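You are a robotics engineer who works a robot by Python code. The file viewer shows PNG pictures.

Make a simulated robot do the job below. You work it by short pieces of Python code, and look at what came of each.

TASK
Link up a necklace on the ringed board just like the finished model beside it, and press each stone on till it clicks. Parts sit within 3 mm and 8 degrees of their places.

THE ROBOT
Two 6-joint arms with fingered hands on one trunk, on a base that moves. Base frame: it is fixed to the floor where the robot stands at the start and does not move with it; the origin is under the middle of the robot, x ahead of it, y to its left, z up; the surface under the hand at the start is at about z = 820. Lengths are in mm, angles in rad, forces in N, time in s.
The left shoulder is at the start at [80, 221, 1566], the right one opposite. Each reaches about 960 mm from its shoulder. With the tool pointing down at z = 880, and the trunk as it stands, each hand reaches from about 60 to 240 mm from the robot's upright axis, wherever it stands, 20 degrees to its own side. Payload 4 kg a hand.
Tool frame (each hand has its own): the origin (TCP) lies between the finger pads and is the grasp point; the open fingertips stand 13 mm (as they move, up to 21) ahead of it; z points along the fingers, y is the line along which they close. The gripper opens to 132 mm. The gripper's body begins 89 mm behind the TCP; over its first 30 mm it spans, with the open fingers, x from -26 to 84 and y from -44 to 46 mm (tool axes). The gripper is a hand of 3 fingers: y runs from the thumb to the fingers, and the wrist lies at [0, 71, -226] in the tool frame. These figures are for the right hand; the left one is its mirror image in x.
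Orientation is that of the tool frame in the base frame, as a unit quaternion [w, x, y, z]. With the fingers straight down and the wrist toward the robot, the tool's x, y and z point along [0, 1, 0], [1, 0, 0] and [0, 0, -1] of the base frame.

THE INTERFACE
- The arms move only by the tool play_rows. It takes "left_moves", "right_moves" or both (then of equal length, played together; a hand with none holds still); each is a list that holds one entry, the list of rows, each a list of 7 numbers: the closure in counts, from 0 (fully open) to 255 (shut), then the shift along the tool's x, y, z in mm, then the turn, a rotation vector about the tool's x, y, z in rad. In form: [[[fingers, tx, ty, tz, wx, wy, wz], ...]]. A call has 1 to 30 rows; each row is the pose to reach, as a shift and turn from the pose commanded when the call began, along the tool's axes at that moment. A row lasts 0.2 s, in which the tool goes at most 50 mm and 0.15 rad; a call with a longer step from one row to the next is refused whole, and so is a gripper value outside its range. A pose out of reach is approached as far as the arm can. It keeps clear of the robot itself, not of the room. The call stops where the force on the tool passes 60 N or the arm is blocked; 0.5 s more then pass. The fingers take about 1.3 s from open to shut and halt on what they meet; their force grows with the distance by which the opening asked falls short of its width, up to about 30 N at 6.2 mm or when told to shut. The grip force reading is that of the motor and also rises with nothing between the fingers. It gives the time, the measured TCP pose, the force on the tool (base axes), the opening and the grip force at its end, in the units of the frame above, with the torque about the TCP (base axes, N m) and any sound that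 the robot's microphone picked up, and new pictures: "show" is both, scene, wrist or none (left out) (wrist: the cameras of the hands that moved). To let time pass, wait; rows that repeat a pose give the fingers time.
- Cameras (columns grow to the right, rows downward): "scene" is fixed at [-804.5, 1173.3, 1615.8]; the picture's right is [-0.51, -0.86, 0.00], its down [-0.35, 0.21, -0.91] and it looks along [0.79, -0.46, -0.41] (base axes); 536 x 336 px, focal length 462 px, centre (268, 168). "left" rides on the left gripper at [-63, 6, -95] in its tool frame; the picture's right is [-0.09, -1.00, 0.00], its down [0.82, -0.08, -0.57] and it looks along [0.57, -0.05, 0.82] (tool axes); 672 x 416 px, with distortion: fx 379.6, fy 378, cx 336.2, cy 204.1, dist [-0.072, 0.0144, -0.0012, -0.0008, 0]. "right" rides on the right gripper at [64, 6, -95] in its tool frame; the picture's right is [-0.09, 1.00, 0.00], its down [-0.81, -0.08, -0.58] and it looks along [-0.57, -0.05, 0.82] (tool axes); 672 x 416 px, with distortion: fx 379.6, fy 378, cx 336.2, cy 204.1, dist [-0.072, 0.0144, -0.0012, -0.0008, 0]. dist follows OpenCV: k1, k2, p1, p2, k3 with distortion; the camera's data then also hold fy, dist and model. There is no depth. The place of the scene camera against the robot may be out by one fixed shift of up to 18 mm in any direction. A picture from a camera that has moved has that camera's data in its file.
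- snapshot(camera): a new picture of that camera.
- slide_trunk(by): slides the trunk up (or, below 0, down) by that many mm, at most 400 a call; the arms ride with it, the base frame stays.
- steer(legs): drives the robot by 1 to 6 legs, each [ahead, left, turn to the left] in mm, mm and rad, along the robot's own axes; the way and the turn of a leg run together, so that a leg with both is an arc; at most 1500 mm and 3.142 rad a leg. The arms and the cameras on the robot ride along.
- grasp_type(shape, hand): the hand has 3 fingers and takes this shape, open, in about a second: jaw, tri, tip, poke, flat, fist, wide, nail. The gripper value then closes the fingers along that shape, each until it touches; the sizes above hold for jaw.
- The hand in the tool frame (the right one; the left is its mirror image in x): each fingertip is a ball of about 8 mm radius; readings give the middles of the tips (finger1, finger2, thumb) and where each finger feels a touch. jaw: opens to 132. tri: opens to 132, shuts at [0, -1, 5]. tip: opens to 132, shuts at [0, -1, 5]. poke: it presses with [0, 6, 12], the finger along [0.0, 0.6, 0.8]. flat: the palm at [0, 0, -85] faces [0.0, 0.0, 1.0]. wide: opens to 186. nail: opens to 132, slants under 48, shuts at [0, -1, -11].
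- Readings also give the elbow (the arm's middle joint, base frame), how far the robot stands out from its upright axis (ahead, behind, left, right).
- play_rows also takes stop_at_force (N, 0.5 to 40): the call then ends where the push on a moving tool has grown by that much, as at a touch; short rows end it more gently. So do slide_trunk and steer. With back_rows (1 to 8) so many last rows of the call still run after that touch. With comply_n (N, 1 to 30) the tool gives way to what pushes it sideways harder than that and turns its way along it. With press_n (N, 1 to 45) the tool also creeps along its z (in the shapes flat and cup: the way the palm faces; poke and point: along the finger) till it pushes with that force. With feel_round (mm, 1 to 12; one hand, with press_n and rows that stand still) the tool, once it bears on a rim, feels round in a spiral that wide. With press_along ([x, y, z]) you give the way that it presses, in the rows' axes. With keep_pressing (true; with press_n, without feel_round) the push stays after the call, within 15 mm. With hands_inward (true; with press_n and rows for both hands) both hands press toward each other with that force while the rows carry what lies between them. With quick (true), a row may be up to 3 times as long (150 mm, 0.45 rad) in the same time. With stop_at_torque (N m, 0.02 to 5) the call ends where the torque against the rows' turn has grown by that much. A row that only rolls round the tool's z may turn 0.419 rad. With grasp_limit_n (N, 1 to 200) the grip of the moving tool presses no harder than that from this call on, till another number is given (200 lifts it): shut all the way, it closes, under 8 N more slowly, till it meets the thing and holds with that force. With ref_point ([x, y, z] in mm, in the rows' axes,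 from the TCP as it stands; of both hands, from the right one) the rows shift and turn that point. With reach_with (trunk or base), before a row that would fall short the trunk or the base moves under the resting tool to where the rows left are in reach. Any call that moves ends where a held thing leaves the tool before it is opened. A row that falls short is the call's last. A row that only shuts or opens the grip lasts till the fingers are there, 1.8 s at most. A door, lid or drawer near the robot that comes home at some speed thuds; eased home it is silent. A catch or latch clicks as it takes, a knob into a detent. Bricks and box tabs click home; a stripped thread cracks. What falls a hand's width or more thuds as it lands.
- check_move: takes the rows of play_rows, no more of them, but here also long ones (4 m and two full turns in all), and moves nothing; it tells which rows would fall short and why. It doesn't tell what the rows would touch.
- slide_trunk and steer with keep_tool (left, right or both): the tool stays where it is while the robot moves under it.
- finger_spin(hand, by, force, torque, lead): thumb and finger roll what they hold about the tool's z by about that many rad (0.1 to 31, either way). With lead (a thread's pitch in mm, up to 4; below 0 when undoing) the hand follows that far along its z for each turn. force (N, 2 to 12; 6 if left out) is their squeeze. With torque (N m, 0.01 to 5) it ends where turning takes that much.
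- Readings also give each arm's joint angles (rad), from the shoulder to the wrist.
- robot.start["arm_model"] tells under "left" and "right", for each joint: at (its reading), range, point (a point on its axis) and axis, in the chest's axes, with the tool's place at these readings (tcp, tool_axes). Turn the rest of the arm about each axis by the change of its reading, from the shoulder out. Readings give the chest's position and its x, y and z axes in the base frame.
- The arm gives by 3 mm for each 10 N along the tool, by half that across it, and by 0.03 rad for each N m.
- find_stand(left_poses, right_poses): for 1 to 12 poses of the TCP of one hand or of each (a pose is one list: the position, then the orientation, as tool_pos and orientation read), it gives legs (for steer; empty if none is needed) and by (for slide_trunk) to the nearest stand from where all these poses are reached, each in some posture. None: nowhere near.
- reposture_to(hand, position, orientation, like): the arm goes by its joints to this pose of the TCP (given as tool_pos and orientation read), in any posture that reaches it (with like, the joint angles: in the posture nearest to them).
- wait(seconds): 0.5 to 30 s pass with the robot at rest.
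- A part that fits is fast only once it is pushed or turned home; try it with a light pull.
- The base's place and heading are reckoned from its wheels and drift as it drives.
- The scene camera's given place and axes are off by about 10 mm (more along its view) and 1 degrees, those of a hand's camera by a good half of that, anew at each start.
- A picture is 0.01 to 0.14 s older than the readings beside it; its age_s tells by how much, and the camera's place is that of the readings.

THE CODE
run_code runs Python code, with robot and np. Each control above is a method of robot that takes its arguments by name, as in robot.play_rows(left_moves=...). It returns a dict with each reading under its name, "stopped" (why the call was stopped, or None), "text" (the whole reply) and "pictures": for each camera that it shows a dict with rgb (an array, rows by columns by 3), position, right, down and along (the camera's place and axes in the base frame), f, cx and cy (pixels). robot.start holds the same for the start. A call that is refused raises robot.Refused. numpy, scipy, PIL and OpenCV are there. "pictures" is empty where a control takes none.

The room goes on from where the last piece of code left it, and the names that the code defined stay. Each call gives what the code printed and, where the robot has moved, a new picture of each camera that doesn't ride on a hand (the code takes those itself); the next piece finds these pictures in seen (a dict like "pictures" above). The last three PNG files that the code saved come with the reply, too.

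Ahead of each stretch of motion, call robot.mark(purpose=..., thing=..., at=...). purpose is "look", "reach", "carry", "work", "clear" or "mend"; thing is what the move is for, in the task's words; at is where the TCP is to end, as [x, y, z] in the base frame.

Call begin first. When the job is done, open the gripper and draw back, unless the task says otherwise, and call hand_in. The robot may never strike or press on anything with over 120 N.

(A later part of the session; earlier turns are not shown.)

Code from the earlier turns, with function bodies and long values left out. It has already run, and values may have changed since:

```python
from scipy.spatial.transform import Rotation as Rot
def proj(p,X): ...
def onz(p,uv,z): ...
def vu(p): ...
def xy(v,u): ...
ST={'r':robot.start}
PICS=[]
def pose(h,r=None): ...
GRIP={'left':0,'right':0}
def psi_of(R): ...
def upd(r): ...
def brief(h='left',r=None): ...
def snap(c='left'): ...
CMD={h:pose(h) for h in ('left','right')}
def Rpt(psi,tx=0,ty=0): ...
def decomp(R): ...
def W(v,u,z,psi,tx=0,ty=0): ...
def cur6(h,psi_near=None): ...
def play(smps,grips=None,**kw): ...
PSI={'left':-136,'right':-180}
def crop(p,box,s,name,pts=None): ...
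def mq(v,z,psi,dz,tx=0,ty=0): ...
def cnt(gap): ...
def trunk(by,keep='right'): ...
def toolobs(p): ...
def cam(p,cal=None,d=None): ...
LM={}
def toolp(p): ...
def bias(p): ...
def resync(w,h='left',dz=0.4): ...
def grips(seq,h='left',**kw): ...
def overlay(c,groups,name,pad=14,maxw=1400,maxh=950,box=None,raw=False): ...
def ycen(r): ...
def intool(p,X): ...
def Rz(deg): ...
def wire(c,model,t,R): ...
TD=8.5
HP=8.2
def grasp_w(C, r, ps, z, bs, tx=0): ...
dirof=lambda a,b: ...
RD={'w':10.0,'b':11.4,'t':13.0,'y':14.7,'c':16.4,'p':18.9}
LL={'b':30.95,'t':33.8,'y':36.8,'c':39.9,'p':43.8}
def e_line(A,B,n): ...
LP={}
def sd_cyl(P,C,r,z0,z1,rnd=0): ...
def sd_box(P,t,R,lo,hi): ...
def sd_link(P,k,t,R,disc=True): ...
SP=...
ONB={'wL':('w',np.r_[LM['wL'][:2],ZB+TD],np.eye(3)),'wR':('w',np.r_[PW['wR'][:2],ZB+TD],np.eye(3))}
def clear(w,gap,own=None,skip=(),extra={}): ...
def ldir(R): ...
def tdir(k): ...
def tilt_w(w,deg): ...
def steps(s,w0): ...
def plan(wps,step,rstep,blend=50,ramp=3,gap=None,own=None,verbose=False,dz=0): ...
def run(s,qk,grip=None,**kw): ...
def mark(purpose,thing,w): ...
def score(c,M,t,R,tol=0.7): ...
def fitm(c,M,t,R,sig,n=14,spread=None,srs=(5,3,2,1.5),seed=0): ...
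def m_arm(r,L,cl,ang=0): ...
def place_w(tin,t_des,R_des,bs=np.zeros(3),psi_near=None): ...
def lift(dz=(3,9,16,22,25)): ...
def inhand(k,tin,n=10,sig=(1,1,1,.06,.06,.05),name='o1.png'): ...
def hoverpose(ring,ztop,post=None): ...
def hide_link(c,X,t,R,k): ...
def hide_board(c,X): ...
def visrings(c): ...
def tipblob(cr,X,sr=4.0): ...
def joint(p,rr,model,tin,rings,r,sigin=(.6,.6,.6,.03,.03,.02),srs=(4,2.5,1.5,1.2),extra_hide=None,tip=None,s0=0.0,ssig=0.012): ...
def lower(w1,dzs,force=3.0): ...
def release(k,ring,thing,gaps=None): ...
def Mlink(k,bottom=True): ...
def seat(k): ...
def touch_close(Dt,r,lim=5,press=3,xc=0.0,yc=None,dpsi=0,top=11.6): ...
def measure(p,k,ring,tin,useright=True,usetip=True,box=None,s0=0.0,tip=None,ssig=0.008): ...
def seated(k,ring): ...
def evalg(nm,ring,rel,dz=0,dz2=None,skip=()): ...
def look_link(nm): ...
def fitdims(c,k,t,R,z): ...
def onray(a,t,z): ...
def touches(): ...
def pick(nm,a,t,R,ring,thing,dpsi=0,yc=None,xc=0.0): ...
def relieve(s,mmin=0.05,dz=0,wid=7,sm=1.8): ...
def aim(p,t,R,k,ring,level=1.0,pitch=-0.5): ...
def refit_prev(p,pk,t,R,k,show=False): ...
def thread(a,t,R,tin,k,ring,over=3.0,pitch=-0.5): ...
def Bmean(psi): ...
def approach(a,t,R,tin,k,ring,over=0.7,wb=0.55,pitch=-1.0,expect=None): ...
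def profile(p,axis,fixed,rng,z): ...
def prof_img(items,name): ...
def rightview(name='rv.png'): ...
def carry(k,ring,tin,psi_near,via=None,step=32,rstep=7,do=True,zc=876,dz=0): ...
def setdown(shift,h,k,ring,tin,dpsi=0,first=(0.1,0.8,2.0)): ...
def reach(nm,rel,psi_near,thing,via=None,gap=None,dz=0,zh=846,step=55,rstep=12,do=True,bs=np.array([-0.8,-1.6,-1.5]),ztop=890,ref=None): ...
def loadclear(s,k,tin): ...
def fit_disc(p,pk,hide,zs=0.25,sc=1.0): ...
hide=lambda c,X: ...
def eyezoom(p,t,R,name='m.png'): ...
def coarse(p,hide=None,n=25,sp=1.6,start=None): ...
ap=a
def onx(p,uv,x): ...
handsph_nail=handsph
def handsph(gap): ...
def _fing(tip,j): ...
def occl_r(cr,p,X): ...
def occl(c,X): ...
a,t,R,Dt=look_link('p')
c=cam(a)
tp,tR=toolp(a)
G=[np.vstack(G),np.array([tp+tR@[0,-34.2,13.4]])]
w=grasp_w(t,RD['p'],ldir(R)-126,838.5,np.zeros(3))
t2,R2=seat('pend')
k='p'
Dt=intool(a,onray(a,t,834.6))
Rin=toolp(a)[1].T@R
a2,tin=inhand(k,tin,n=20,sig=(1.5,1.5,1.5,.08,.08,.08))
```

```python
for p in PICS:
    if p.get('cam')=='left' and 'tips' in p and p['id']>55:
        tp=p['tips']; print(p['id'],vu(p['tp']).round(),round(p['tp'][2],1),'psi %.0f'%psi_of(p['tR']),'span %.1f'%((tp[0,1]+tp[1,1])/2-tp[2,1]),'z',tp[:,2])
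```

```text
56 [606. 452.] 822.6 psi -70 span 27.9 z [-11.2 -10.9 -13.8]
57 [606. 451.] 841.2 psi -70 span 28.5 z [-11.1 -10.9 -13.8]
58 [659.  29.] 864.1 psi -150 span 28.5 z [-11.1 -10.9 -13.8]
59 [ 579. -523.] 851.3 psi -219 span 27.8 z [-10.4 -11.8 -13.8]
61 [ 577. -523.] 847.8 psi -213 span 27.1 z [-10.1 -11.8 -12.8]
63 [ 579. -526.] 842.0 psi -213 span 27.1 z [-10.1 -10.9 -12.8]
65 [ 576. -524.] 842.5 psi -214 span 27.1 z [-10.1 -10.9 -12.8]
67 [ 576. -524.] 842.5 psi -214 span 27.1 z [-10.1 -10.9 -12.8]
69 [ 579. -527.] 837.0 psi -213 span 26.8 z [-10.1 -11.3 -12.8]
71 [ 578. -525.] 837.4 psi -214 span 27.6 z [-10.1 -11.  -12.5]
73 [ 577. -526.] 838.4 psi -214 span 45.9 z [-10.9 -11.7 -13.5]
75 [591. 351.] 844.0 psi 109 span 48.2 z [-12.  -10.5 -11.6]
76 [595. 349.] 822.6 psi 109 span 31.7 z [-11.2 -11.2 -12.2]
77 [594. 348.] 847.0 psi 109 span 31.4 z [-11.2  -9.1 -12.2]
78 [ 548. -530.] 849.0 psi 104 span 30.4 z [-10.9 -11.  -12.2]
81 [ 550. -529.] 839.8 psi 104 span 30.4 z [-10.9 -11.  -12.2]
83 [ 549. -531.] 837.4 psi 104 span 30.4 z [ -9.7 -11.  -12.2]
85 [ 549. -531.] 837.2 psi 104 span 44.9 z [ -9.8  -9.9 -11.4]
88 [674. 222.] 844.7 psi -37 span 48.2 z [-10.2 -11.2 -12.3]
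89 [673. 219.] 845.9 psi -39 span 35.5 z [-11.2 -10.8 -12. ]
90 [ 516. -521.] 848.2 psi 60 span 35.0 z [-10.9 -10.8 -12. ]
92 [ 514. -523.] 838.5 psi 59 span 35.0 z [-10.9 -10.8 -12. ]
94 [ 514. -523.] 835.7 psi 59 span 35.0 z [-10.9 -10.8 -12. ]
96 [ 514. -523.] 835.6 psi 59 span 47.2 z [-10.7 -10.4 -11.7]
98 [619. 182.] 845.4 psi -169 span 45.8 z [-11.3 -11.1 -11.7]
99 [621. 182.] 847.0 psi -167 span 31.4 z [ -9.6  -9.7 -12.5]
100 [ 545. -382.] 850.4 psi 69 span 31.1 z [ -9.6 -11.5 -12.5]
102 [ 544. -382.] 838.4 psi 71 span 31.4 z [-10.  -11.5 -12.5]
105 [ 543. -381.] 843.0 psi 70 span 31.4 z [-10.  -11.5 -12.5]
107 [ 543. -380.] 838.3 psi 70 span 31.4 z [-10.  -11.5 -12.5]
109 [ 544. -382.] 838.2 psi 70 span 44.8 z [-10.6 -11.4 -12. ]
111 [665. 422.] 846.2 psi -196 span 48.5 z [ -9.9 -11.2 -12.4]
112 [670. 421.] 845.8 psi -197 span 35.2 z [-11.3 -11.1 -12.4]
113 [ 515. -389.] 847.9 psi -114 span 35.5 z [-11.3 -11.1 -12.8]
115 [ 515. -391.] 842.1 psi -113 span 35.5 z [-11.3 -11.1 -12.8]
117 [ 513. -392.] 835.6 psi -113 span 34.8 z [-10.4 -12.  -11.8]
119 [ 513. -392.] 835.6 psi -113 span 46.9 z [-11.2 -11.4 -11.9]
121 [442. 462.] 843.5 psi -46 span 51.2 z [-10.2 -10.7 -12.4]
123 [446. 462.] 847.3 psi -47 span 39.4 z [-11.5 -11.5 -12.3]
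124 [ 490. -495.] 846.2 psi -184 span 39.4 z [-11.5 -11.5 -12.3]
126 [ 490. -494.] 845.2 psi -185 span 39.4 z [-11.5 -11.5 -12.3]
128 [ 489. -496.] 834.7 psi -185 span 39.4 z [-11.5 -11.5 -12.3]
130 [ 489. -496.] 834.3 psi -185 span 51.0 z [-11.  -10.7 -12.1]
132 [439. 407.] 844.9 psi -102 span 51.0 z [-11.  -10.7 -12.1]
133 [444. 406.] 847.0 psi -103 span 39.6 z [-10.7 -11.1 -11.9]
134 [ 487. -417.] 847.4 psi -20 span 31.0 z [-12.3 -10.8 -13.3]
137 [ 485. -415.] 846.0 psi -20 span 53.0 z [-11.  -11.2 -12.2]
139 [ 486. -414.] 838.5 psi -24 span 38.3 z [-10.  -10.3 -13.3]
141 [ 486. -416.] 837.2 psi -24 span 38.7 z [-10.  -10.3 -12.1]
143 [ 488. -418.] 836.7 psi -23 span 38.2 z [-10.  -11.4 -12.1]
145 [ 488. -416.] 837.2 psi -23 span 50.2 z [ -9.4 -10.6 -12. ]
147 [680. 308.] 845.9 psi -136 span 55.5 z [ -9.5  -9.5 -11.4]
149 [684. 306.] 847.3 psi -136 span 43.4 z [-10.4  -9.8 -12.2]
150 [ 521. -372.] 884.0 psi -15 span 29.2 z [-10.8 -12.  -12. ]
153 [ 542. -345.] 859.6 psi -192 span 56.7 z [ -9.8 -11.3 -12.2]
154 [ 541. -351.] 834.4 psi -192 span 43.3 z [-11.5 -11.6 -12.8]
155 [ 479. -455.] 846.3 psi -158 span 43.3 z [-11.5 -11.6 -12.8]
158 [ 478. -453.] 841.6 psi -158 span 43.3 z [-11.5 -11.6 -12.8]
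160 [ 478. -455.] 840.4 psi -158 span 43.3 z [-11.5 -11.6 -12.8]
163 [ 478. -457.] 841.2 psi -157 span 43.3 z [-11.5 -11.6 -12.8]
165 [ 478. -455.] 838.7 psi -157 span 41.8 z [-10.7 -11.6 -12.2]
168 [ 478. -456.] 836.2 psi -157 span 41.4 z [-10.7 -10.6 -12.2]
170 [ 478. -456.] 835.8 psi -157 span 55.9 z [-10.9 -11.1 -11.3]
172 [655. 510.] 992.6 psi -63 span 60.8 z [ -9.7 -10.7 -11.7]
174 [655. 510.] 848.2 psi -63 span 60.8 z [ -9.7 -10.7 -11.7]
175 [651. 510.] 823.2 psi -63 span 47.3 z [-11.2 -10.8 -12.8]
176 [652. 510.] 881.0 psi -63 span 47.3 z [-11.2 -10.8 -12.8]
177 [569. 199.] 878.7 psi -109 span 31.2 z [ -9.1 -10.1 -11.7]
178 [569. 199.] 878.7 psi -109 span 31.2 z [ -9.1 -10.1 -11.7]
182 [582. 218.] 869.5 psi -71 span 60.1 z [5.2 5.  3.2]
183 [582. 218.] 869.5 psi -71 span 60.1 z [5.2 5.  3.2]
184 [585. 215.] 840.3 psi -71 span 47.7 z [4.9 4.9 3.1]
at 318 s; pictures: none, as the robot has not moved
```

```python
import io,contextlib
def tinfit(p,k,rel,z0,fixscale=True):
    tp,tR=toolobs(p); q=dict(p); q['tool']=(tp,tR); q['d']=np.zeros(6); c=cam(q)
    R0=Rot.from_rotvec([0,0,0]).as_matrix()@Rz(psi_of(tR)-rel); R0=tR@Rpt(psi_of(tR)).T@R0
    with contextlib.redirect_stdout(io.StringIO()):
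        t,R=fitm(c,Mlink(k),tp+tR@[0,ycen(RD[k])-1.5,z0],R0,sig=(1.5,1.5,1.5,.08,.08,.1),n=24)
    ti=tR.T@(t-tp); Ri=tR.T@R; return ti,np.degrees(Ri[:2,2]),score(c,Mlink(k),t,R),proj(c,t),proj(c,t+R@[0,0,HP])
sets={'bR':('b',(76,77,78,81),100),'tR':('t',(89,90,92),74),'bL':('b',(99,100,102),78),'tL':('t',(112,113,115),-138),'yR':('y',(123,124,126),-138),'p':('p',(175,176),-146)}
for nm,(k_,ids,rel) in sets.items():
    if nm in ONB: rel=((psi_of(PICS[ids[-1]]['tR'])-ldir(ONB[nm][2]))+180)%360-180
    for i in ids:
        ti,tl,sc_,uv,uv2=tinfit(PICS[i],k_,rel,-11.5); print(nm,i,'rel %.0f'%rel,ti.round(2),'tilt',tl.round(1),'score %.0f'%sc_,uv.round(1),uv2.round(1))
```

```text
bR 76 rel 96 [  1.84   0.45 -11.  ] tilt [-0.5  0.3] score 91 [335.  226.7] [334.8 248.2]
bR 77 rel 96 [  1.72   0.79 -10.74] tilt [0.6 2. ] score 88 [333.8 225.6] [332.3 247.4]
bR 78 rel 96 [  1.1    0.45 -10.41] tilt [-1.8  2.3] score 85 [335.3 223. ] [333.9 243.5]
bR 81 rel 96 [  0.88   0.44 -10.62] tilt [-2.1  2.4] score 75 [335.4 222.9] [334.  243.3]
tR 89 rel 76 [  0.57   0.95 -11.09] tilt [-1.   1.3] score 88 [333.5 223. ] [332.6 244.1]
tR 90 rel 76 [  0.25   0.55 -11.04] tilt [ 0.3 -0.2] score 82 [335.2 222. ] [335.2 243.7]
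tR 92 rel 76 [  0.25   0.63 -10.8 ] tilt [-0.5  0.9] score 76 [334.9 221.3] [334.2 242.6]
bL 99 rel 77 [ -0.76   1.39 -10.69] tilt [0.3 2.9] score 94 [332.2 217.8] [330.1 239.1]
bL 100 rel 77 [ -1.46   1.34 -11.6 ] tilt [0.5 2.5] score 89 [332.6 217.8] [330.7 239.6]
bL 102 rel 77 [  1.05   1.2  -11.15] tilt [5.6 9.3] score 56 [332.4 224.5] [326.3 247.9]
tL 112 rel -133 [ -0.65   0.52 -11.77] tilt [-0.5  1.4] score 84 [335.6 221. ] [334.7 242.4]
tL 113 rel -133 [ -1.02   0.22 -11.69] tilt [0.6 1. ] score 71 [336.9 219.7] [336.3 241.7]
tL 115 rel -133 [ -1.01   0.21 -11.68] tilt [0.5 1. ] score 77 [336.9 219.7] [336.3 241.6]
yR 123 rel -140 [ -1.31   0.7  -11.86] tilt [0.7 2.1] score 80 [335.1 219.1] [333.7 241. ]
yR 124 rel -140 [ -1.19   0.31 -11.5 ] tilt [0.5 0.6] score 78 [336.6 218.7] [336.2 240.5]
yR 126 rel -140 [ -1.16   0.31 -11.45] tilt [0.8 0.9] score 77 [336.6 218.7] [336.  240.6]
p 175 rel -146 [ -1.04  -0.08 -12.11] tilt [0.2 1.1] score 62 [338.1 220.8] [337.6 242.7]
p 176 rel -146 [ -0.88  -0.18 -11.71] tilt [-0.3  0.1] score 67 [338.5 220.3] [338.6 241.9]
at 318 s; pictures: none, as the robot has not moved
```

```python
w=cur6('left',PSI['left']); print(w)
keep=CMD['left']; s=np.array([w]*5); s[:,4]+=[-1.1,-2.2,-2.2,-2.2,-2.2]
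r=play({'left':s},grasp_limit_n=2.5,press_n=8); brief(); print(r['left_fingertips'],r.get('left_mean force'))
a2,tin2=inhand(k,tin,n=12,sig=(1.5,1.5,1.5,.08,.08,.08))
r=grips([255]*4,grasp_limit_n=12,press_n=8); brief(); print(r['left_fingertips'],r.get('left_mean force'))
a2,tin2=inhand(k,tin2,n=12,sig=(1.5,1.5,1.5,.08,.08,.08),name='o2.png'); print(decomp(pose('left')[1]))
```

```text
[303.53330712 543.5976392  838.3        -71.26426692   0.
   0.        ]
left t=319.4 pos [304.8 544.  840.3] vu [585.4 214.8] psi -71.4 zax [ 0.027 -0.008 -1.   ] F [-0.2, -1.1, 8.0] gap 33.3 gf 2.4 stopped None
   >> left_touch: [[-8.8, 19.3, 6.2], [8.7, 17.2, 5.3], [-2.5, -22.7, 11.2]]
[[-12.0, 25.2, 4.6], [12.3, 23.0, 4.9], [0.0, -24.1, 3.1]] [-0.62, -0.35, 8.22]
   score 106 of 149   pose vu [583.36 214.56] z 835.57 dir 53.63 pitch(up+) 0.6 roll(left up+) 1.0
   in tool [-2.29  0.89  4.05] turn vs before [ 1.5 -0.1 -0. ]
o1.png box (239, 77, 449, 322) scale 2
left t=320.4 pos [304.2 544.4 840.2] vu [585.2 215.5] psi -71.3 zax [ 0.026 -0.008 -1.   ] F [-1.6, 0.6, 7.6] gap 32.0 gf 11.5 stopped None
   >> left_touch: [[-8.9, 18.1, 5.8], [8.5, 16.0, 6.2], [-1.0, -20.8, 8.6]]
[[-12.0, 24.1, 5.0], [12.2, 21.8, 4.8], [0.3, -22.6, 3.3]] [-1.22, 0.41, 7.74]
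   score 101 of 149   pose vu [583.05 215.24] z 835.74 dir 53.65 pitch(up+) 0.2 roll(left up+) 0.6
   in tool [-2.37  0.83  3.75] turn vs before [-0.6  0.   0. ]
o2.png box (239, 77, 449, 322) scale 2
(np.float64(-71.2541918974959), np.float64(-1.5059350857736575), np.float64(0.32891134509366066))
at 320 s; pictures: scene, o1.png, o2.png
```

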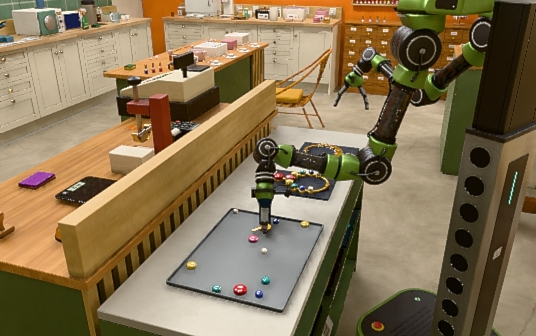

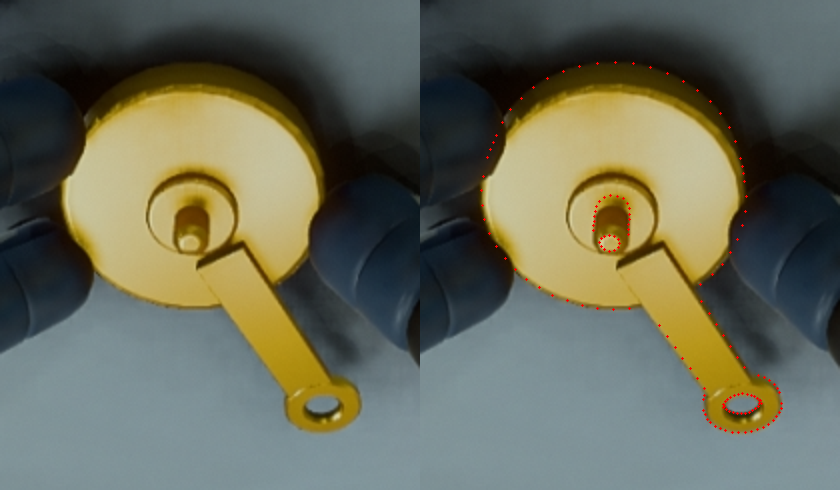

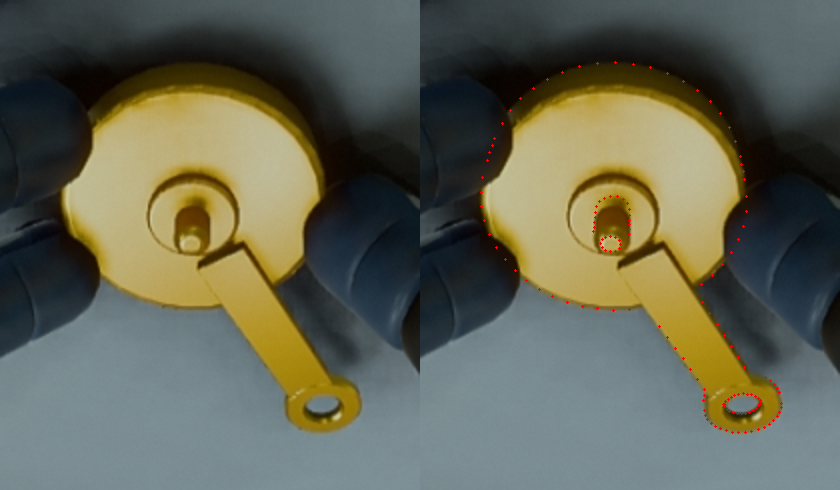

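```python
CMD['left']=(np.r_[keep[0][:2],837.0],Rpt(w[3],-2.2,0)); tin=tin2
mark('carry','pendant link',np.r_[LM['pend'][:2],851]); trunk(60); LP.pop('p'); print(ST['r']['left_fingertips'])
a3,tin=inhand(k,tin,n=20,sig=(1.5,1.5,1,.06,.06,.06)); print(touches())
b_=bias(a3); print(vu(b_[0]),b_[0][2],b_[1]); c=cam(a3); tp,tR=toolp(a3); print(proj(c,tp+tR@tin[0]))
```

```text
trunk [-699.0, 141.0] [97.7, -89.7, 1446.2] None
left t=321.9 pos [302.7 544.4 896.1] vu [584.1 216.5] psi -71.1 zax [ 0.031 -0.014 -0.999] F [-0.4, -0.8, -0.3] gap 23.8 gf 12.0 stopped None
   >> left_touch: [[-8.7, 13.8, 6.1], [9.0, 12.8, 6.6], [-1.3, -19.4, 14.0]]
right t=321.9 pos [ 817.8 -220.7  989.9] vu [ 477.5 -699.7] psi -179.8 zax [-0.173  0.195 -0.966] F [0.8, 0.4, 0.1] gap 132.0 gf 0.0 stopped None
   >> left_touch: [[-8.7, 13.8, 6.1], [9.0, 12.8, 6.6], [-1.3, -19.4, 14.0]]
[[-11.5, 19.5, 5.4], [12.2, 17.7, 4.6], [-0.2, -18.6, 3.9]]
   score 36 of 145   pose vu [579.68 216.38] z 891.47 dir 53.27 pitch(up+) -3.2 roll(left up+) -2.0
   in tool [-3.98 -0.7   4.14] turn vs before [-3.6 -1.2  0.3]
o1.png box (244, 72, 452, 313) scale 2
3
[-0.55839246  1.79656515] -1.353181493812599 [0.11213195 0.23942854 0.22086727]
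[341.0453147  176.70651419]
at 322 s; pictures: scene, o1.png
```

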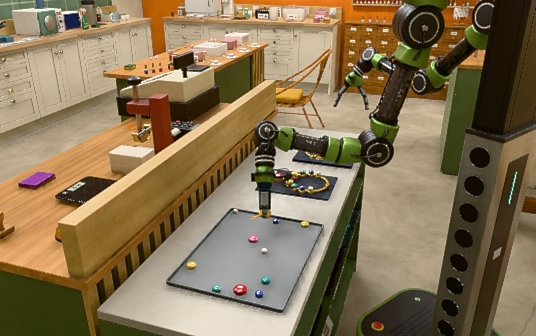

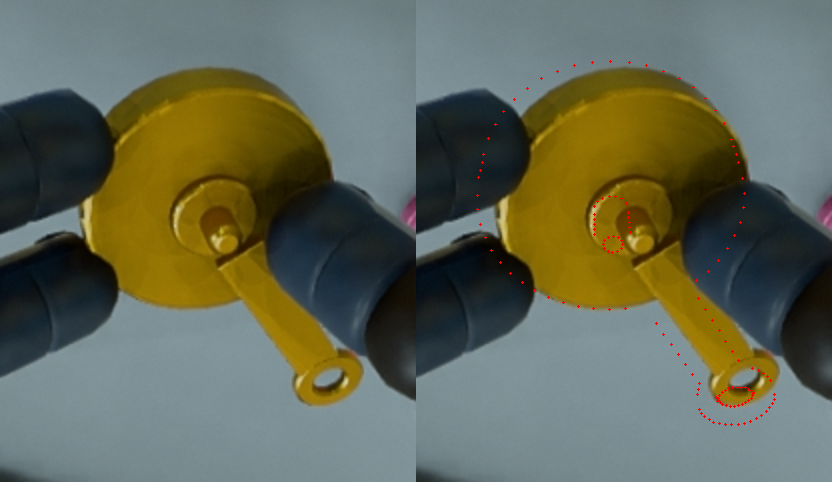

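```python
c=cam(a3); tp,tR=toolp(a3); best=None
for ang in (8,14,20,26):
    R0=tR@Rot.from_euler('x',-ang,degrees=True).as_matrix()@tin2[1]
    t,R=fitm(c,Mlink(k),tp+tR@[-2,-3,8.5],R0,sig=(2,2,2,.08,.08,.06),n=14); sc_=score(c,Mlink(k),t,R)
    if best is None or sc_>best[0]: best=(sc_,t,R)
_,t,R=best; overlay(c,[wire(c,Mlink(k),t,R)],'o1.png',pad=30,raw=True,maxh=600)
an=np.linspace(0,6.28,60); P=t+(np.stack([np.cos(an),np.sin(an),0*an],1)*RD[k]+[0,0,-TD])@R.T
print(intool(a3,t),np.degrees(np.arccos(R[2,2])),'lowest',P[:,2].min(),'eye',(t+R@[LL[k],0,0])[2], 'tcp',tp[2])
```

```text
score 65 of 149   pose vu [580.62 219.42] z 888.36 dir 53.17 pitch(up+) -7.8 roll(left up+) -11.4
   score 65 of 149   pose vu [580.59 219.41] z 888.38 dir 53.14 pitch(up+) -7.8 roll(left up+) -11.6
   score 65 of 149   pose vu [580.62 219.41] z 888.31 dir 53.16 pitch(up+) -7.8 roll(left up+) -11.8
   score 63 of 147   pose vu [580.48 219.36] z 888.60 dir 53.07 pitch(up+) -8.0 roll(left up+) -12.5
o1.png box (252, 75, 455, 304) scale 2
[-2.15694995 -3.38642529  7.1453738 ] 14.092573738666566 lowest 875.5362495339471 eye 882.4176061611033 tcp 895.6468185061874
at 322 s; pictures: o1.png
```

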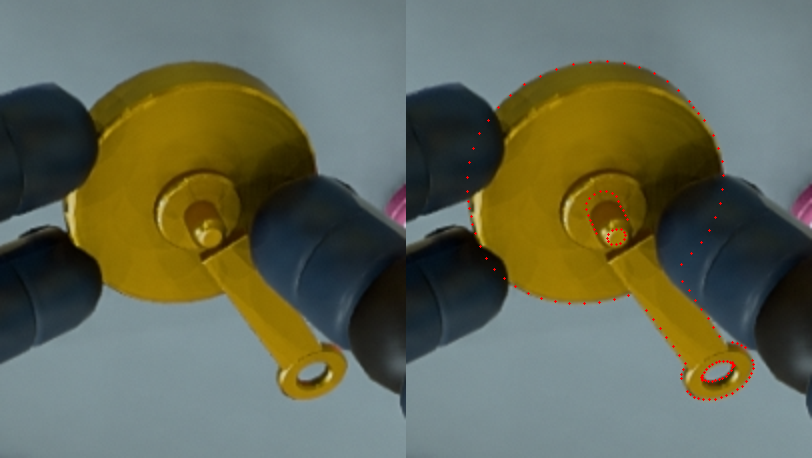

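```python
w0=cur6('left',PSI['left']); w1=W(611,187,825.5+21.5+1.4+1.2,-76,0,0)
mark('mend','pendant link',w1)
s,m,qk=plan([w1],step=14,rstep=3,blend=20,ramp=3); run(s,qk,grasp_limit_n=6); print(touches())
grips([cnt(30),cnt(38),cnt(44)],grasp_limit_n=20); brief()
a=snap('left'); c=cam(a); tp,tR=toolp(a)
t,R=fitm(c,Mlink(k),np.r_[(tp+tR@[-2,-2,0])[:2],835],Rz(48.5),sig=(3,3,.7,.003,.003,.08),n=24); LP['p']=(t,R); Dt=intool(a,onray(a,t,834.6)); print(Dt)
overlay(c,[wire(c,Mlink(k),t,R)],'o1.png',box=(0,0,672,416))
```

```text
rows 8 margin 0.25 max step 12 mm 0.018 rad
left t=324.0 pos [343.  541.  848.7] vu [612.5 187.7] psi -75.8 zax [ 0.005 -0.002 -1.   ] F [0.7, -0.8, 0.3] gap 24.6 gf 5.8 stopped None
   >> left_touch: [[-9.0, 13.8, 5.3], [9.0, 13.0, 6.5], [-1.1, -20.0, 12.5]]
3
left t=325.5 pos [342.9 540.9 848.8] vu [612.3 187.7] psi -75.8 zax [ 0.005 -0.002 -1.   ] F [0.0, -0.1, 0.0] gap 45.3 gf 0.0 stopped None
   score 101 of 146   pose vu [608.81 188.67] z 835.33 dir 49.37 pitch(up+) 0.1 roll(left up+) 0.0
[-2.26452683 -1.54148677 14.30860262]
o1.png box (0, 0, 672, 416) scale 2
at 326 s; pictures: scene, o1.png
```

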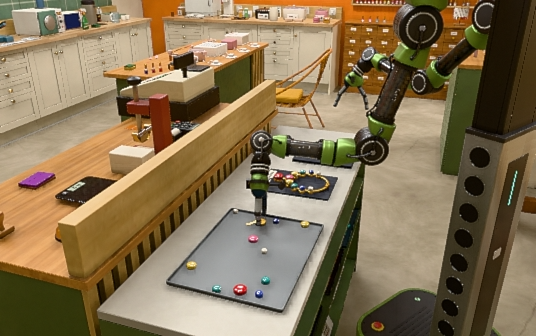

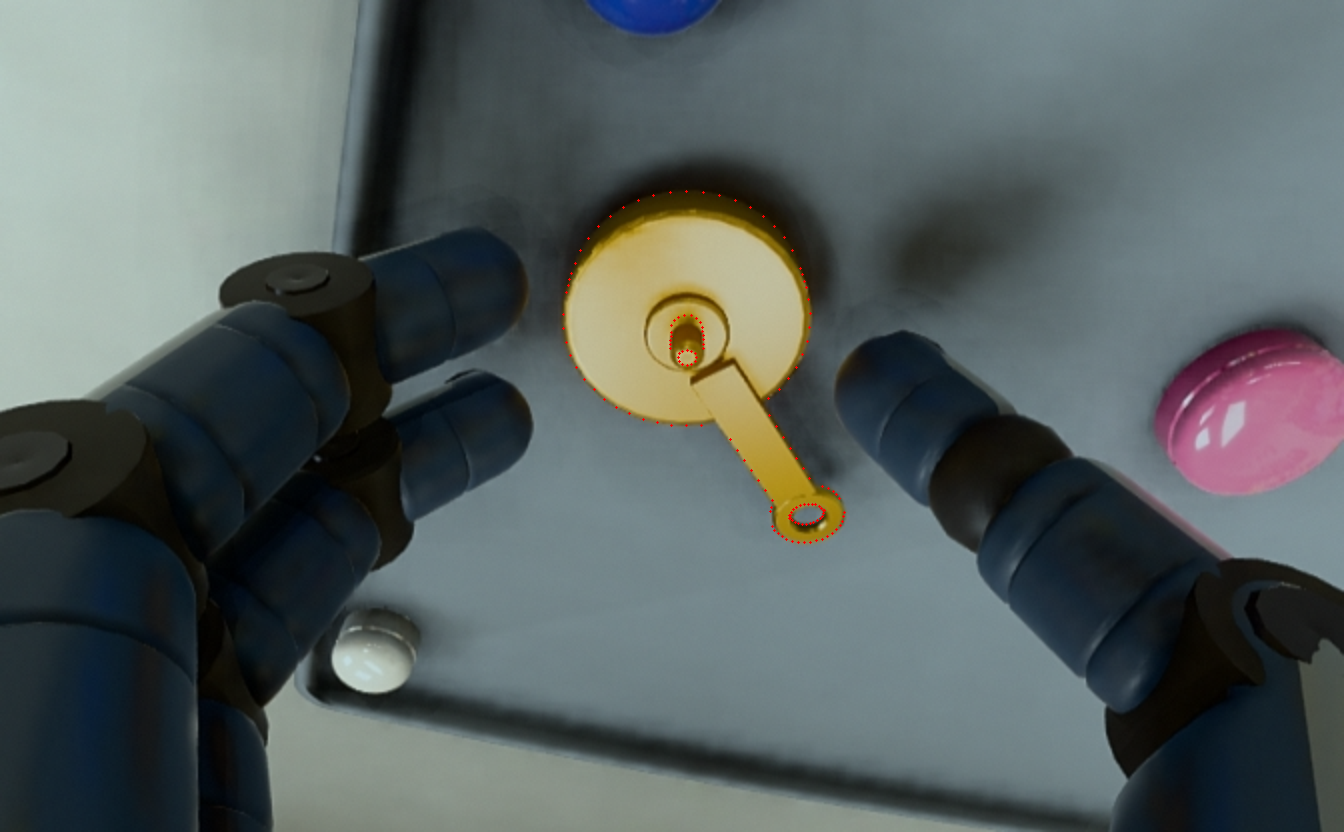

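```python
w=cur6('left',PSI['left']); w[4]=-1.3
Rin=toolp(a)[1].T@R; w1=w.copy(); w1[:2]+=(CMD['left'][1]@np.array([Dt[0]+0.3,Dt[1]-(ycen(RD[k])-1.0),0]))[:2]
lower(w1,np.array([2,5,7,8.1,9.2,10.3,11.4,12.5]),force=3); keep=CMD['left']
r=grips([GRIP['left']]+[255]*4,grasp_limit_n=4,press_n=3); brief(); print(r['left_fingertips']); CMD['left']=(keep[0]+[0,0,-1.2],keep[1])
tin=(np.array([-0.5,ycen(RD[k])-1.5,4.5]),Rot.from_euler('x',1.3,degrees=True).as_matrix()@Rin)
a2,tin=inhand(k,tin,n=20,sig=(1.5,1.5,1.5,.08,.08,.08),name=None); c=cam(a2)
G=[np.array([np.r_[xy(v,u),z] for v in np.arange(560,700,3.)]) for u,z in ((141.5,830.7),(139,833.2),(136.5,830.7))]
overlay(c,G,'o1.png',box=(0,0,672,416)); c=cam(a); overlay(c,G,'o2.png',box=(100,0,300,200),raw=True)
```

```text
left t=327.6 pos [338.9 540.4 840.2] vu [609.  189.9] psi -76.3 zax [ 0.017 -0.007 -1.   ] F [0.0, -0.7, 2.3] gap 44.0 gf 0.1 stopped stopped in row 8 (left hand): the force on the tool changed by as much as was asked; the commanded pose now lies on the row's line, as far along as the tool got
   >> left_touch: [-, -, [-1.6, -33.8, 13.7]]
left t=329.6 pos [338.9 540.3 839.9] vu [608.9 189.8] psi -76.3 zax [ 0.018 -0.009 -1.   ] F [-0.5, 1.2, 2.2] gap 32.7 gf 3.9 stopped None
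   >> left_touch: [[-8.5, 16.4, 6.6], [9.3, 17.7, 5.5], [-0.4, -21.0, 8.8]]
[[-11.9, 23.0, 5.0], [12.0, 24.1, 5.4], [-0.2, -25.0, 4.3]]
   score 99 of 149   pose vu [608.95 189.76] z 835.14 dir 48.84 pitch(up+) 0.6 roll(left up+) 1.6
   in tool [0.32 0.17 4.57] turn vs before [ 1.2 -0.5  0. ]
o1.png box (0, 0, 672, 416) scale 2
o2.png box (100, 0, 300, 200) scale 3
at 330 s; pictures: scene, o1.png, o2.png
```

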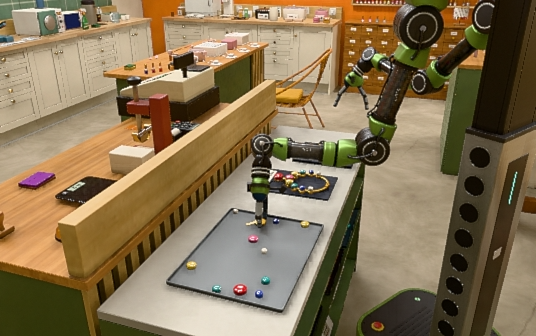

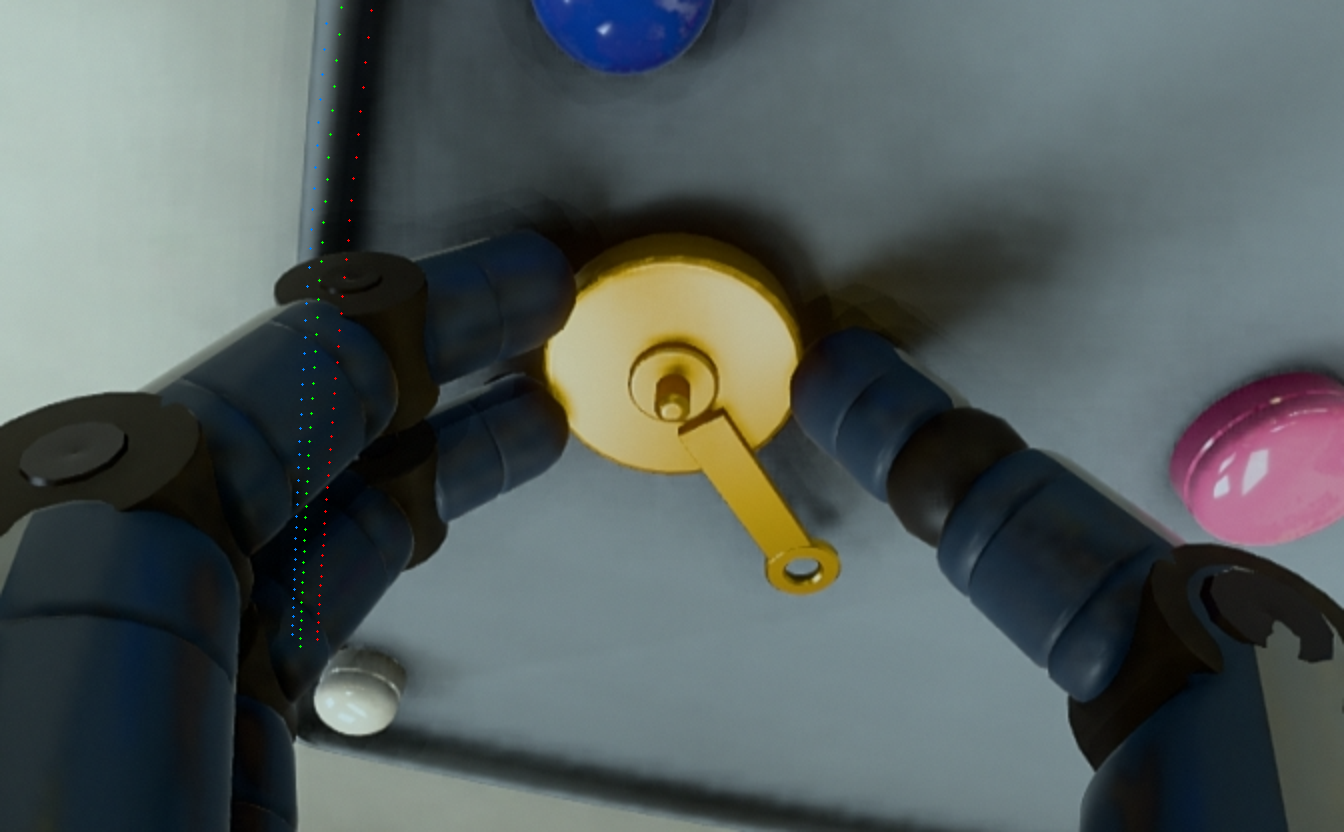

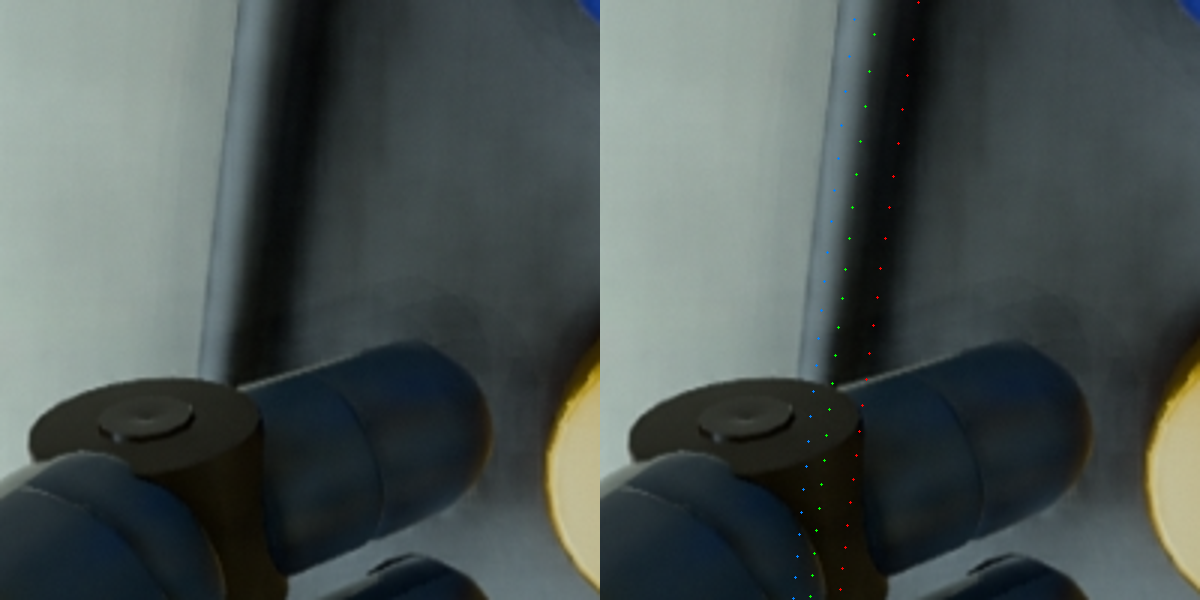

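```python
w0=cur6('left',PSI['left']); off=pose('left')[0][:2]-w0[:2]; print(w0,vu(off))
A=w0.copy(); A[2]=853.5; B=W(606,132,853.5,-87,-1.3); B[:2]-=off*0.5; C=B.copy(); C[2]=849.0
mark('mend','pendant link',np.r_[B[:2],845])
s,m,qk=plan([A,B,C],step=12,rstep=3,blend=8,ramp=2); print(np.round([[*vu(x),x[2]] for x in s],1).tolist())
run(s,qk); LP.pop('p'); print(ST['r']['left_fingertips'])
a3,tin=inhand(k,tin,n=20,sig=(1.5,1.5,1.5,.08,.08,.08),name=None); c=cam(a3); tp,tR=toolp(a3)
overlay(c,G+[wire(c,Mlink(k),tp+tR@tin[0],tR@tin[1])],'o1.png',box=(150,0,550,350))
```

```text
[ 3.39483477e+02  5.39150888e+02  8.39800000e+02 -7.60000000e+01
 -1.30000000e+00 -7.48950620e-17] [0.30452457 1.25226555]
   rows 8 margin 0.36 max step 12 mm 0.040 rad
[[608.6, 188.6, 841.8], [608.5, 187.0, 851.3], [608.0, 175.7, 853.5], [607.4, 163.9, 853.5], [606.8, 152.0, 853.5], [606.3, 140.1, 853.5], [605.8, 131.4, 851.0], [605.8, 131.4, 849.0]]
left t=330.9 pos [346.4 531.3 850.5] vu [608.7 178.1] psi -78.0 zax [ 0.015 -0.013 -1.   ] F [-0.5, 0.1, -0.2] gap 18.9 gf 0.0 stopped stopped in row 5 (left hand): the held thing left the tool; the commanded pose is now the measured one
[[-11.0, 16.6, 5.9], [12.5, 18.4, 5.8], [-0.1, -17.3, 4.7]]
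   score 47 of 148   pose vu [606.74 180.44] z 841.97 dir 50.11 pitch(up+) -4.8 roll(left up+) -1.4
   in tool [-0.89 -1.65  8.3 ] turn vs before [-5.6 -2.3 -3.1]
o1.png box (150, 0, 550, 350) scale 2
at 331 s; pictures: scene, o1.png
```

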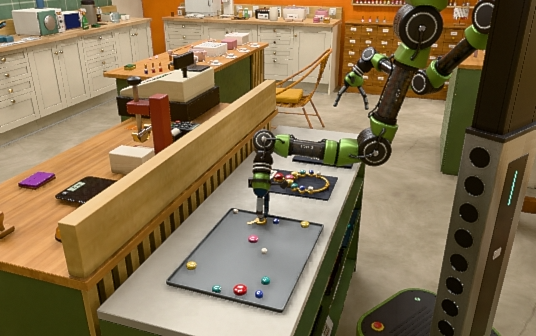

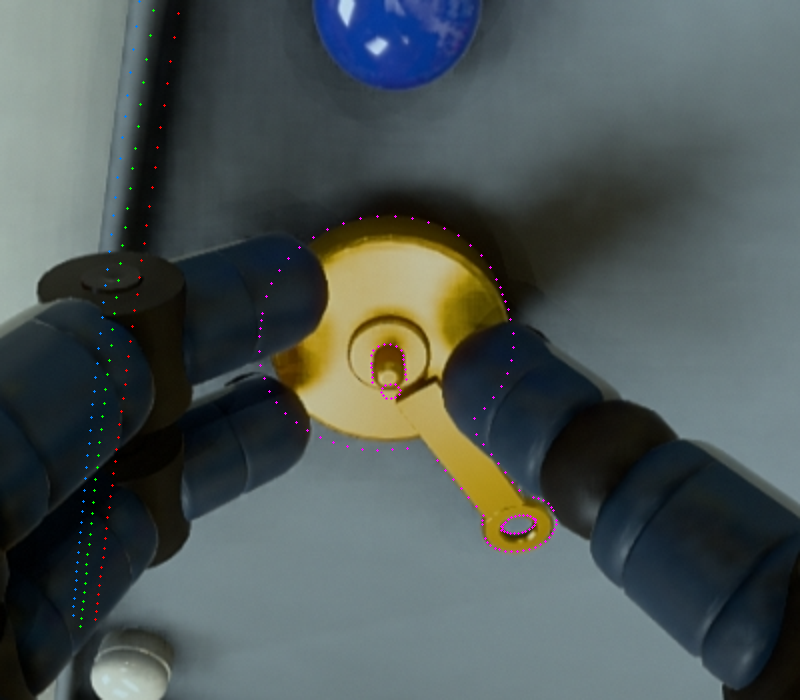

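```python
c=cam(a3); D=onz(c,np.array([150+388/2,338/2.]),834.5)[0]
t,R=fitm(c,Mlink(k),np.r_[D[:2],835],Rz(49),sig=(3,3,.7,.003,.003,.08),n=24); t=onray(a3,t,834.6); LP['p']=(t,R); overlay(c,[wire(c,Mlink(k),t,R)],'o2.png',pad=30,raw=True,maxh=500)
handsph_jaw=handsph; handsph=handsph_nail
ps=ldir(R)-127; wg=grasp_w(t,RD[k],ps,846,Bmean(ps)); print(vu(wg),ps,clear(grasp_w(t,RD[k],ps,823,np.zeros(3)),44,own='p'))
mark('mend','pendant link',np.r_[wg[:2],823]); w0=cur6('left',-78); PSI['left']=w0[3]
up=wg.copy(); up[2]=868; mid=w0.copy(); mid[2]=860
s,m,qk=plan([mid,up],step=9,rstep=3,blend=6,ramp=2); run(s,qk)
r=upd(robot.grasp_type(shape='nail',hand='left')); GRIP['left']=0.
s=np.array([up]*8); s[:,2]=[868,868,867,865,861,855,849,846]
run(s,False,grip=np.interp(np.arange(8),[-1,3],[0,cnt(2*RD[k]+6)]),grasp_limit_n=20)
a,t,R,Dt=look_link('p'); print(vu(t),ST['r']['left_fingertips'])
```

```text
score 61 of 149   pose vu [608.97 181.34] z 835.62 dir 50.12 pitch(up+) 0.0 roll(left up+) 0.0
o2.png box (254, 78, 455, 304) scale 2
[608.7390308  182.97677182] -76.87899772294287 [('rim', -2.5), ('p', 14.5), ('b1', 26.1)]
   rows 5 margin 0.32 max step 6 mm 0.015 rad
left t=332.9 pos [340.8 536.1 868.1] vu [607.6 185.4] psi -76.4 zax [ 0.001  0.003 -1.   ] F [0.9, 0.0, -0.2] gap 0.0 gf 4.3 stopped None
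left t=337.6 pos [341.1 535.1 846.7] vu [607.2 184.4] psi -76.4 zax [ 0.001  0.003 -1.   ] F [-0.5, -0.2, -0.3] gap 44.2 gf 0.1 stopped None
   score 100 of 148   pose vu [610.17 179.17] z 835.95 dir 50.87 pitch(up+) 0.1 roll(left up+) 0.1
   in tool [ 1.33  6.11 10.57] rel -127.3 [-2.2  0.5  0.5]
o1.png box (100, 10, 572, 400) scale 2
[610.16657235 179.16621506] [[-12.0, 29.6, -10.9], [12.1, 30.6, -10.8], [-0.2, -30.8, -11.9]]
at 338 s; pictures: scene, o2.png, o1.png
```

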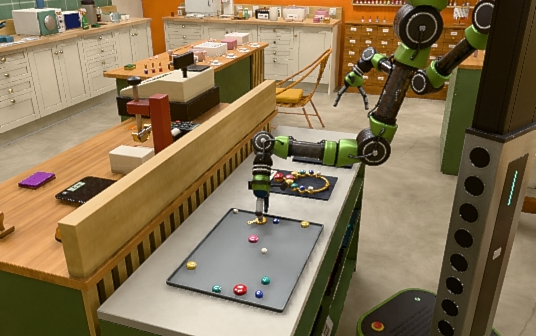

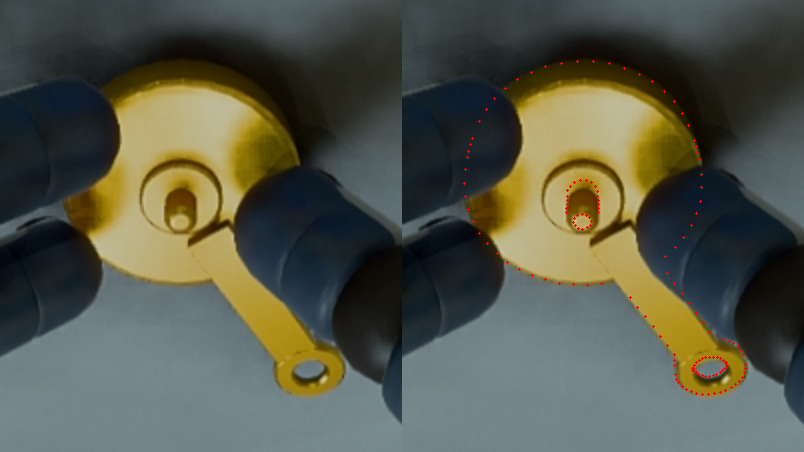

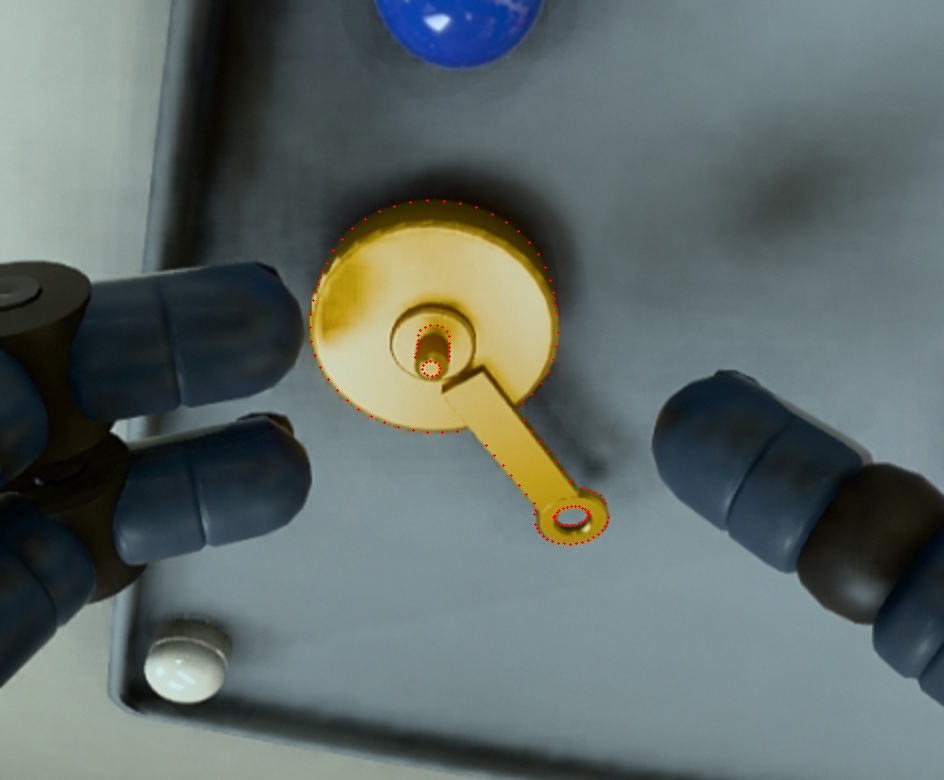

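```python
t=onray(a,t,834.8); LP['p']=(t,R); Dt=intool(a,t); print(Dt,vu(t))
w0=cur6('left',PSI['left']); tp,tR=toolp(a); off=tp-w0[:3]; Y=Rpt(w0[3])[:,1]; Xx=Rpt(w0[3])[:,0]
prof=[(1.3,6),(1.3,13),(1.0,18),(-1.5,19.8),(-5,20.8),(-7.5,21.9),(-7.5,23.0),(-7.5,24.1),(-7.5,25.2),(-7.5,26.3),(-7.5,27.4)]
s=np.array([np.r_[w0[:3]+Y*dy+Xx*(Dt[0]-0.0)-[0,0,dz],w0[3:]] for dy,dz in prof])
for w in s[:8]: ww=w.copy(); ww[:3]+=off; print(vu(ww).round(1),ww[2].round(1),clear(ww,47.5,own='p'))
```

```text
[ 2.04832071  6.12185677 11.71702333] [610.87056195 179.3261217 ]
[609.7 184. ] 840.5 [('rim', 13.5), ('p', 18.3), ('b1', 29.9)]
[609.7 184. ] 833.5 [('rim', 7.1), ('p', 16.9), ('b1', 28.0)]
[609.6 184.3] 828.5 [('rim', 2.8), ('p', 16.5), ('b1', 27.1)]
[609.1 186.7] 826.7 [('rim', 2.3), ('p', 14.3), ('b1', 25.7)]
[608.3 190.1] 825.7 [('rim', 2.8), ('p', 11.3), ('b1', 24.1)]
[607.7 192.6] 824.6 [('rim', 2.4), ('p', 9.2), ('b1', 23.0)]
[607.7 192.6] 823.5 [('rim', 1.3), ('p', 9.2), ('b1', 23.0)]
[607.7 192.6] 822.4 [('rim', 0.2), ('p', 9.3), ('b1', 23.0)]
at 338 s; pictures: none, as the robot has not moved
```

```python
prof=[(1.3,6),(1.3,13),(1.0,18),(-2,19.8),(-6,20.8),(-9.0,21.9),(-9,23.0),(-9,24.1),(-9,25.2),(-9,26.3),(-9,27.4)]
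s=np.array([np.r_[w0[:3]+Y*dy+Xx*(Dt[0]-0.5)-[0,0,dz],w0[3:]] for dy,dz in prof])
r=play({'left':s},stop_at_force=3.0); resync(s[-1],dz=-off[2]-0.3); brief(); keep=CMD['left']
r=grips([GRIP['left']]+[255]*4,grasp_limit_n=8,press_n=3); brief(); print(r['left_fingertips']); CMD['left']=(keep[0]+[0,0,-1.2],keep[1])
tin=(np.array([0,ycen(RD[k])-1.5,-11.5]),tR.T@R)
a2,tin=inhand(k,tin,n=20,sig=(1.5,1.5,1.5,.08,.08,.08))
```

```text
left t=340.3 pos [335.9 540.9 823.4] vu [607.  192.2] psi -76.5 zax [ 0.003  0.004 -1.   ] F [0.1, 0.5, 0.1] gap 44.2 gf 0.0 stopped stopped in row 11 (left hand): the force on the tool changed by as much as was asked; the commanded pose now lies on the row's line, as far along as the tool got
   >> left_touch: [-, -, [-1.8, -31.4, -1.0]]
left t=342.3 pos [336.1 541.5 822.1] vu [607.5 192.6] psi -76.5 zax [ 0.003  0.004 -1.   ] F [-0.8, 1.5, 3.1] gap 31.6 gf 8.2 stopped None
   >> left_touch: [[-9.1, 16.6, -9.7], [7.5, 18.1, -9.1], [0.1, -18.1, -10.3]]
[[-12.5, 22.9, -11.2], [10.8, 23.6, -11.1], [-0.2, -24.2, -13.7]]
   score 92 of 148   pose vu [605.95 191.83] z 834.67 dir 48.90 pitch(up+) 0.6 roll(left up+) 1.7
   in tool [ -0.32   0.29 -12.1 ] turn vs before [ 1.6 -0.7  1.9]
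o1.png box (232, 111, 459, 364) scale 2
at 342 s; pictures: scene, o1.png
```

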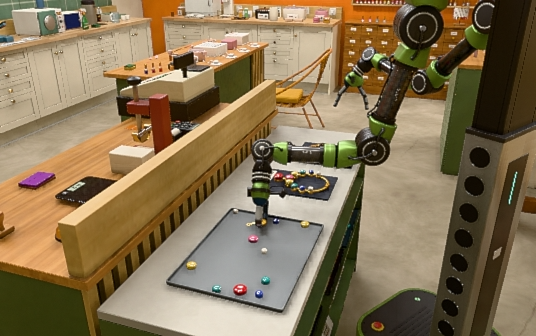

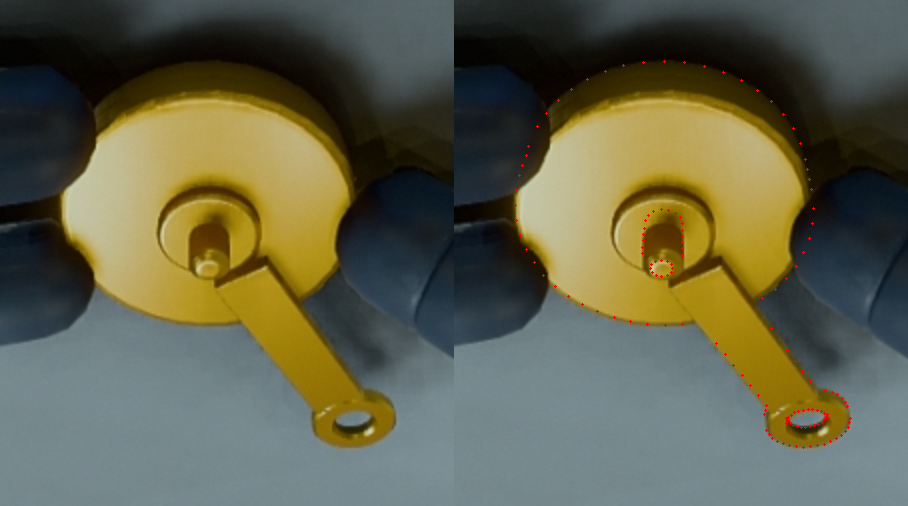

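```python
w0=cur6('left',PSI['left']); off=pose('left')[0]-w0[:3]; print(w0,vu(off),off[2])
zc=w0[2]+1.5   # commanded height at which the disc just leaves the floor
A=w0.copy(); A[2]=zc+12; B=W(605,131.5,zc+12,-86); B[:2]-=off[:2]*0.5; C=B.copy(); C[2]=zc+7.7+1.2
s,m,qk=plan([A,B,C],step=13,rstep=3,blend=7,ramp=2); print(np.round([[*vu(x),x[2]] for x in s],1).tolist())
mark('mend','pendant link',np.r_[B[:2],828]); run(s,qk); LP.pop('p'); print(ST['r']['left_fingertips'])
a3,tin=inhand(k,tin,n=20,sig=(1.5,1.5,1.5,.08,.08,.08),name=None); c=cam(a3); tp,tR=toolp(a3)
overlay(c,G+[wire(c,Mlink(k),tp+tR@tin[0],tR@tin[1])],'o1.png',box=(150,0,550,416))
```

```text
[336.89938245 541.58154166 821.38436797 -76.87899772   0.
   0.        ] [-0.66011236  0.45816265] 0.7156320302169661
   rows 8 margin 0.41 max step 12 mm 0.032 rad
[[608.2, 192.1, 823.5], [608.1, 190.3, 833.2], [607.6, 178.4, 834.9], [607.0, 166.1, 834.9], [606.4, 153.8, 834.9], [605.8, 141.5, 834.9], [605.3, 131.5, 833.8], [605.3, 131.3, 831.8]]
left t=344.4 pos [372.5 493.8 832.8] vu [604.2 132.6] psi -85.8 zax [ 0.004 -0.    -1.   ] F [-2.9, 1.9, 2.8] gap 25.8 gf 5.1 stopped None
   >> left_touch: [-, -, [-3.2, -16.3, -8.7]]
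[[-11.6, 18.3, -11.3], [11.8, 19.2, -12.2], [0.3, -19.7, -14.2]]
   score 12 of 144   pose vu [605.26 133.4 ] z 846.30 dir 40.31 pitch(up+) -5.5 roll(left up+) -5.1
   in tool [  1.53  -0.52 -12.99] turn vs before [-8.8 -0.8 -0.9]
o1.png box (150, 0, 550, 416) scale 2
at 344 s; pictures: scene, o1.png
```

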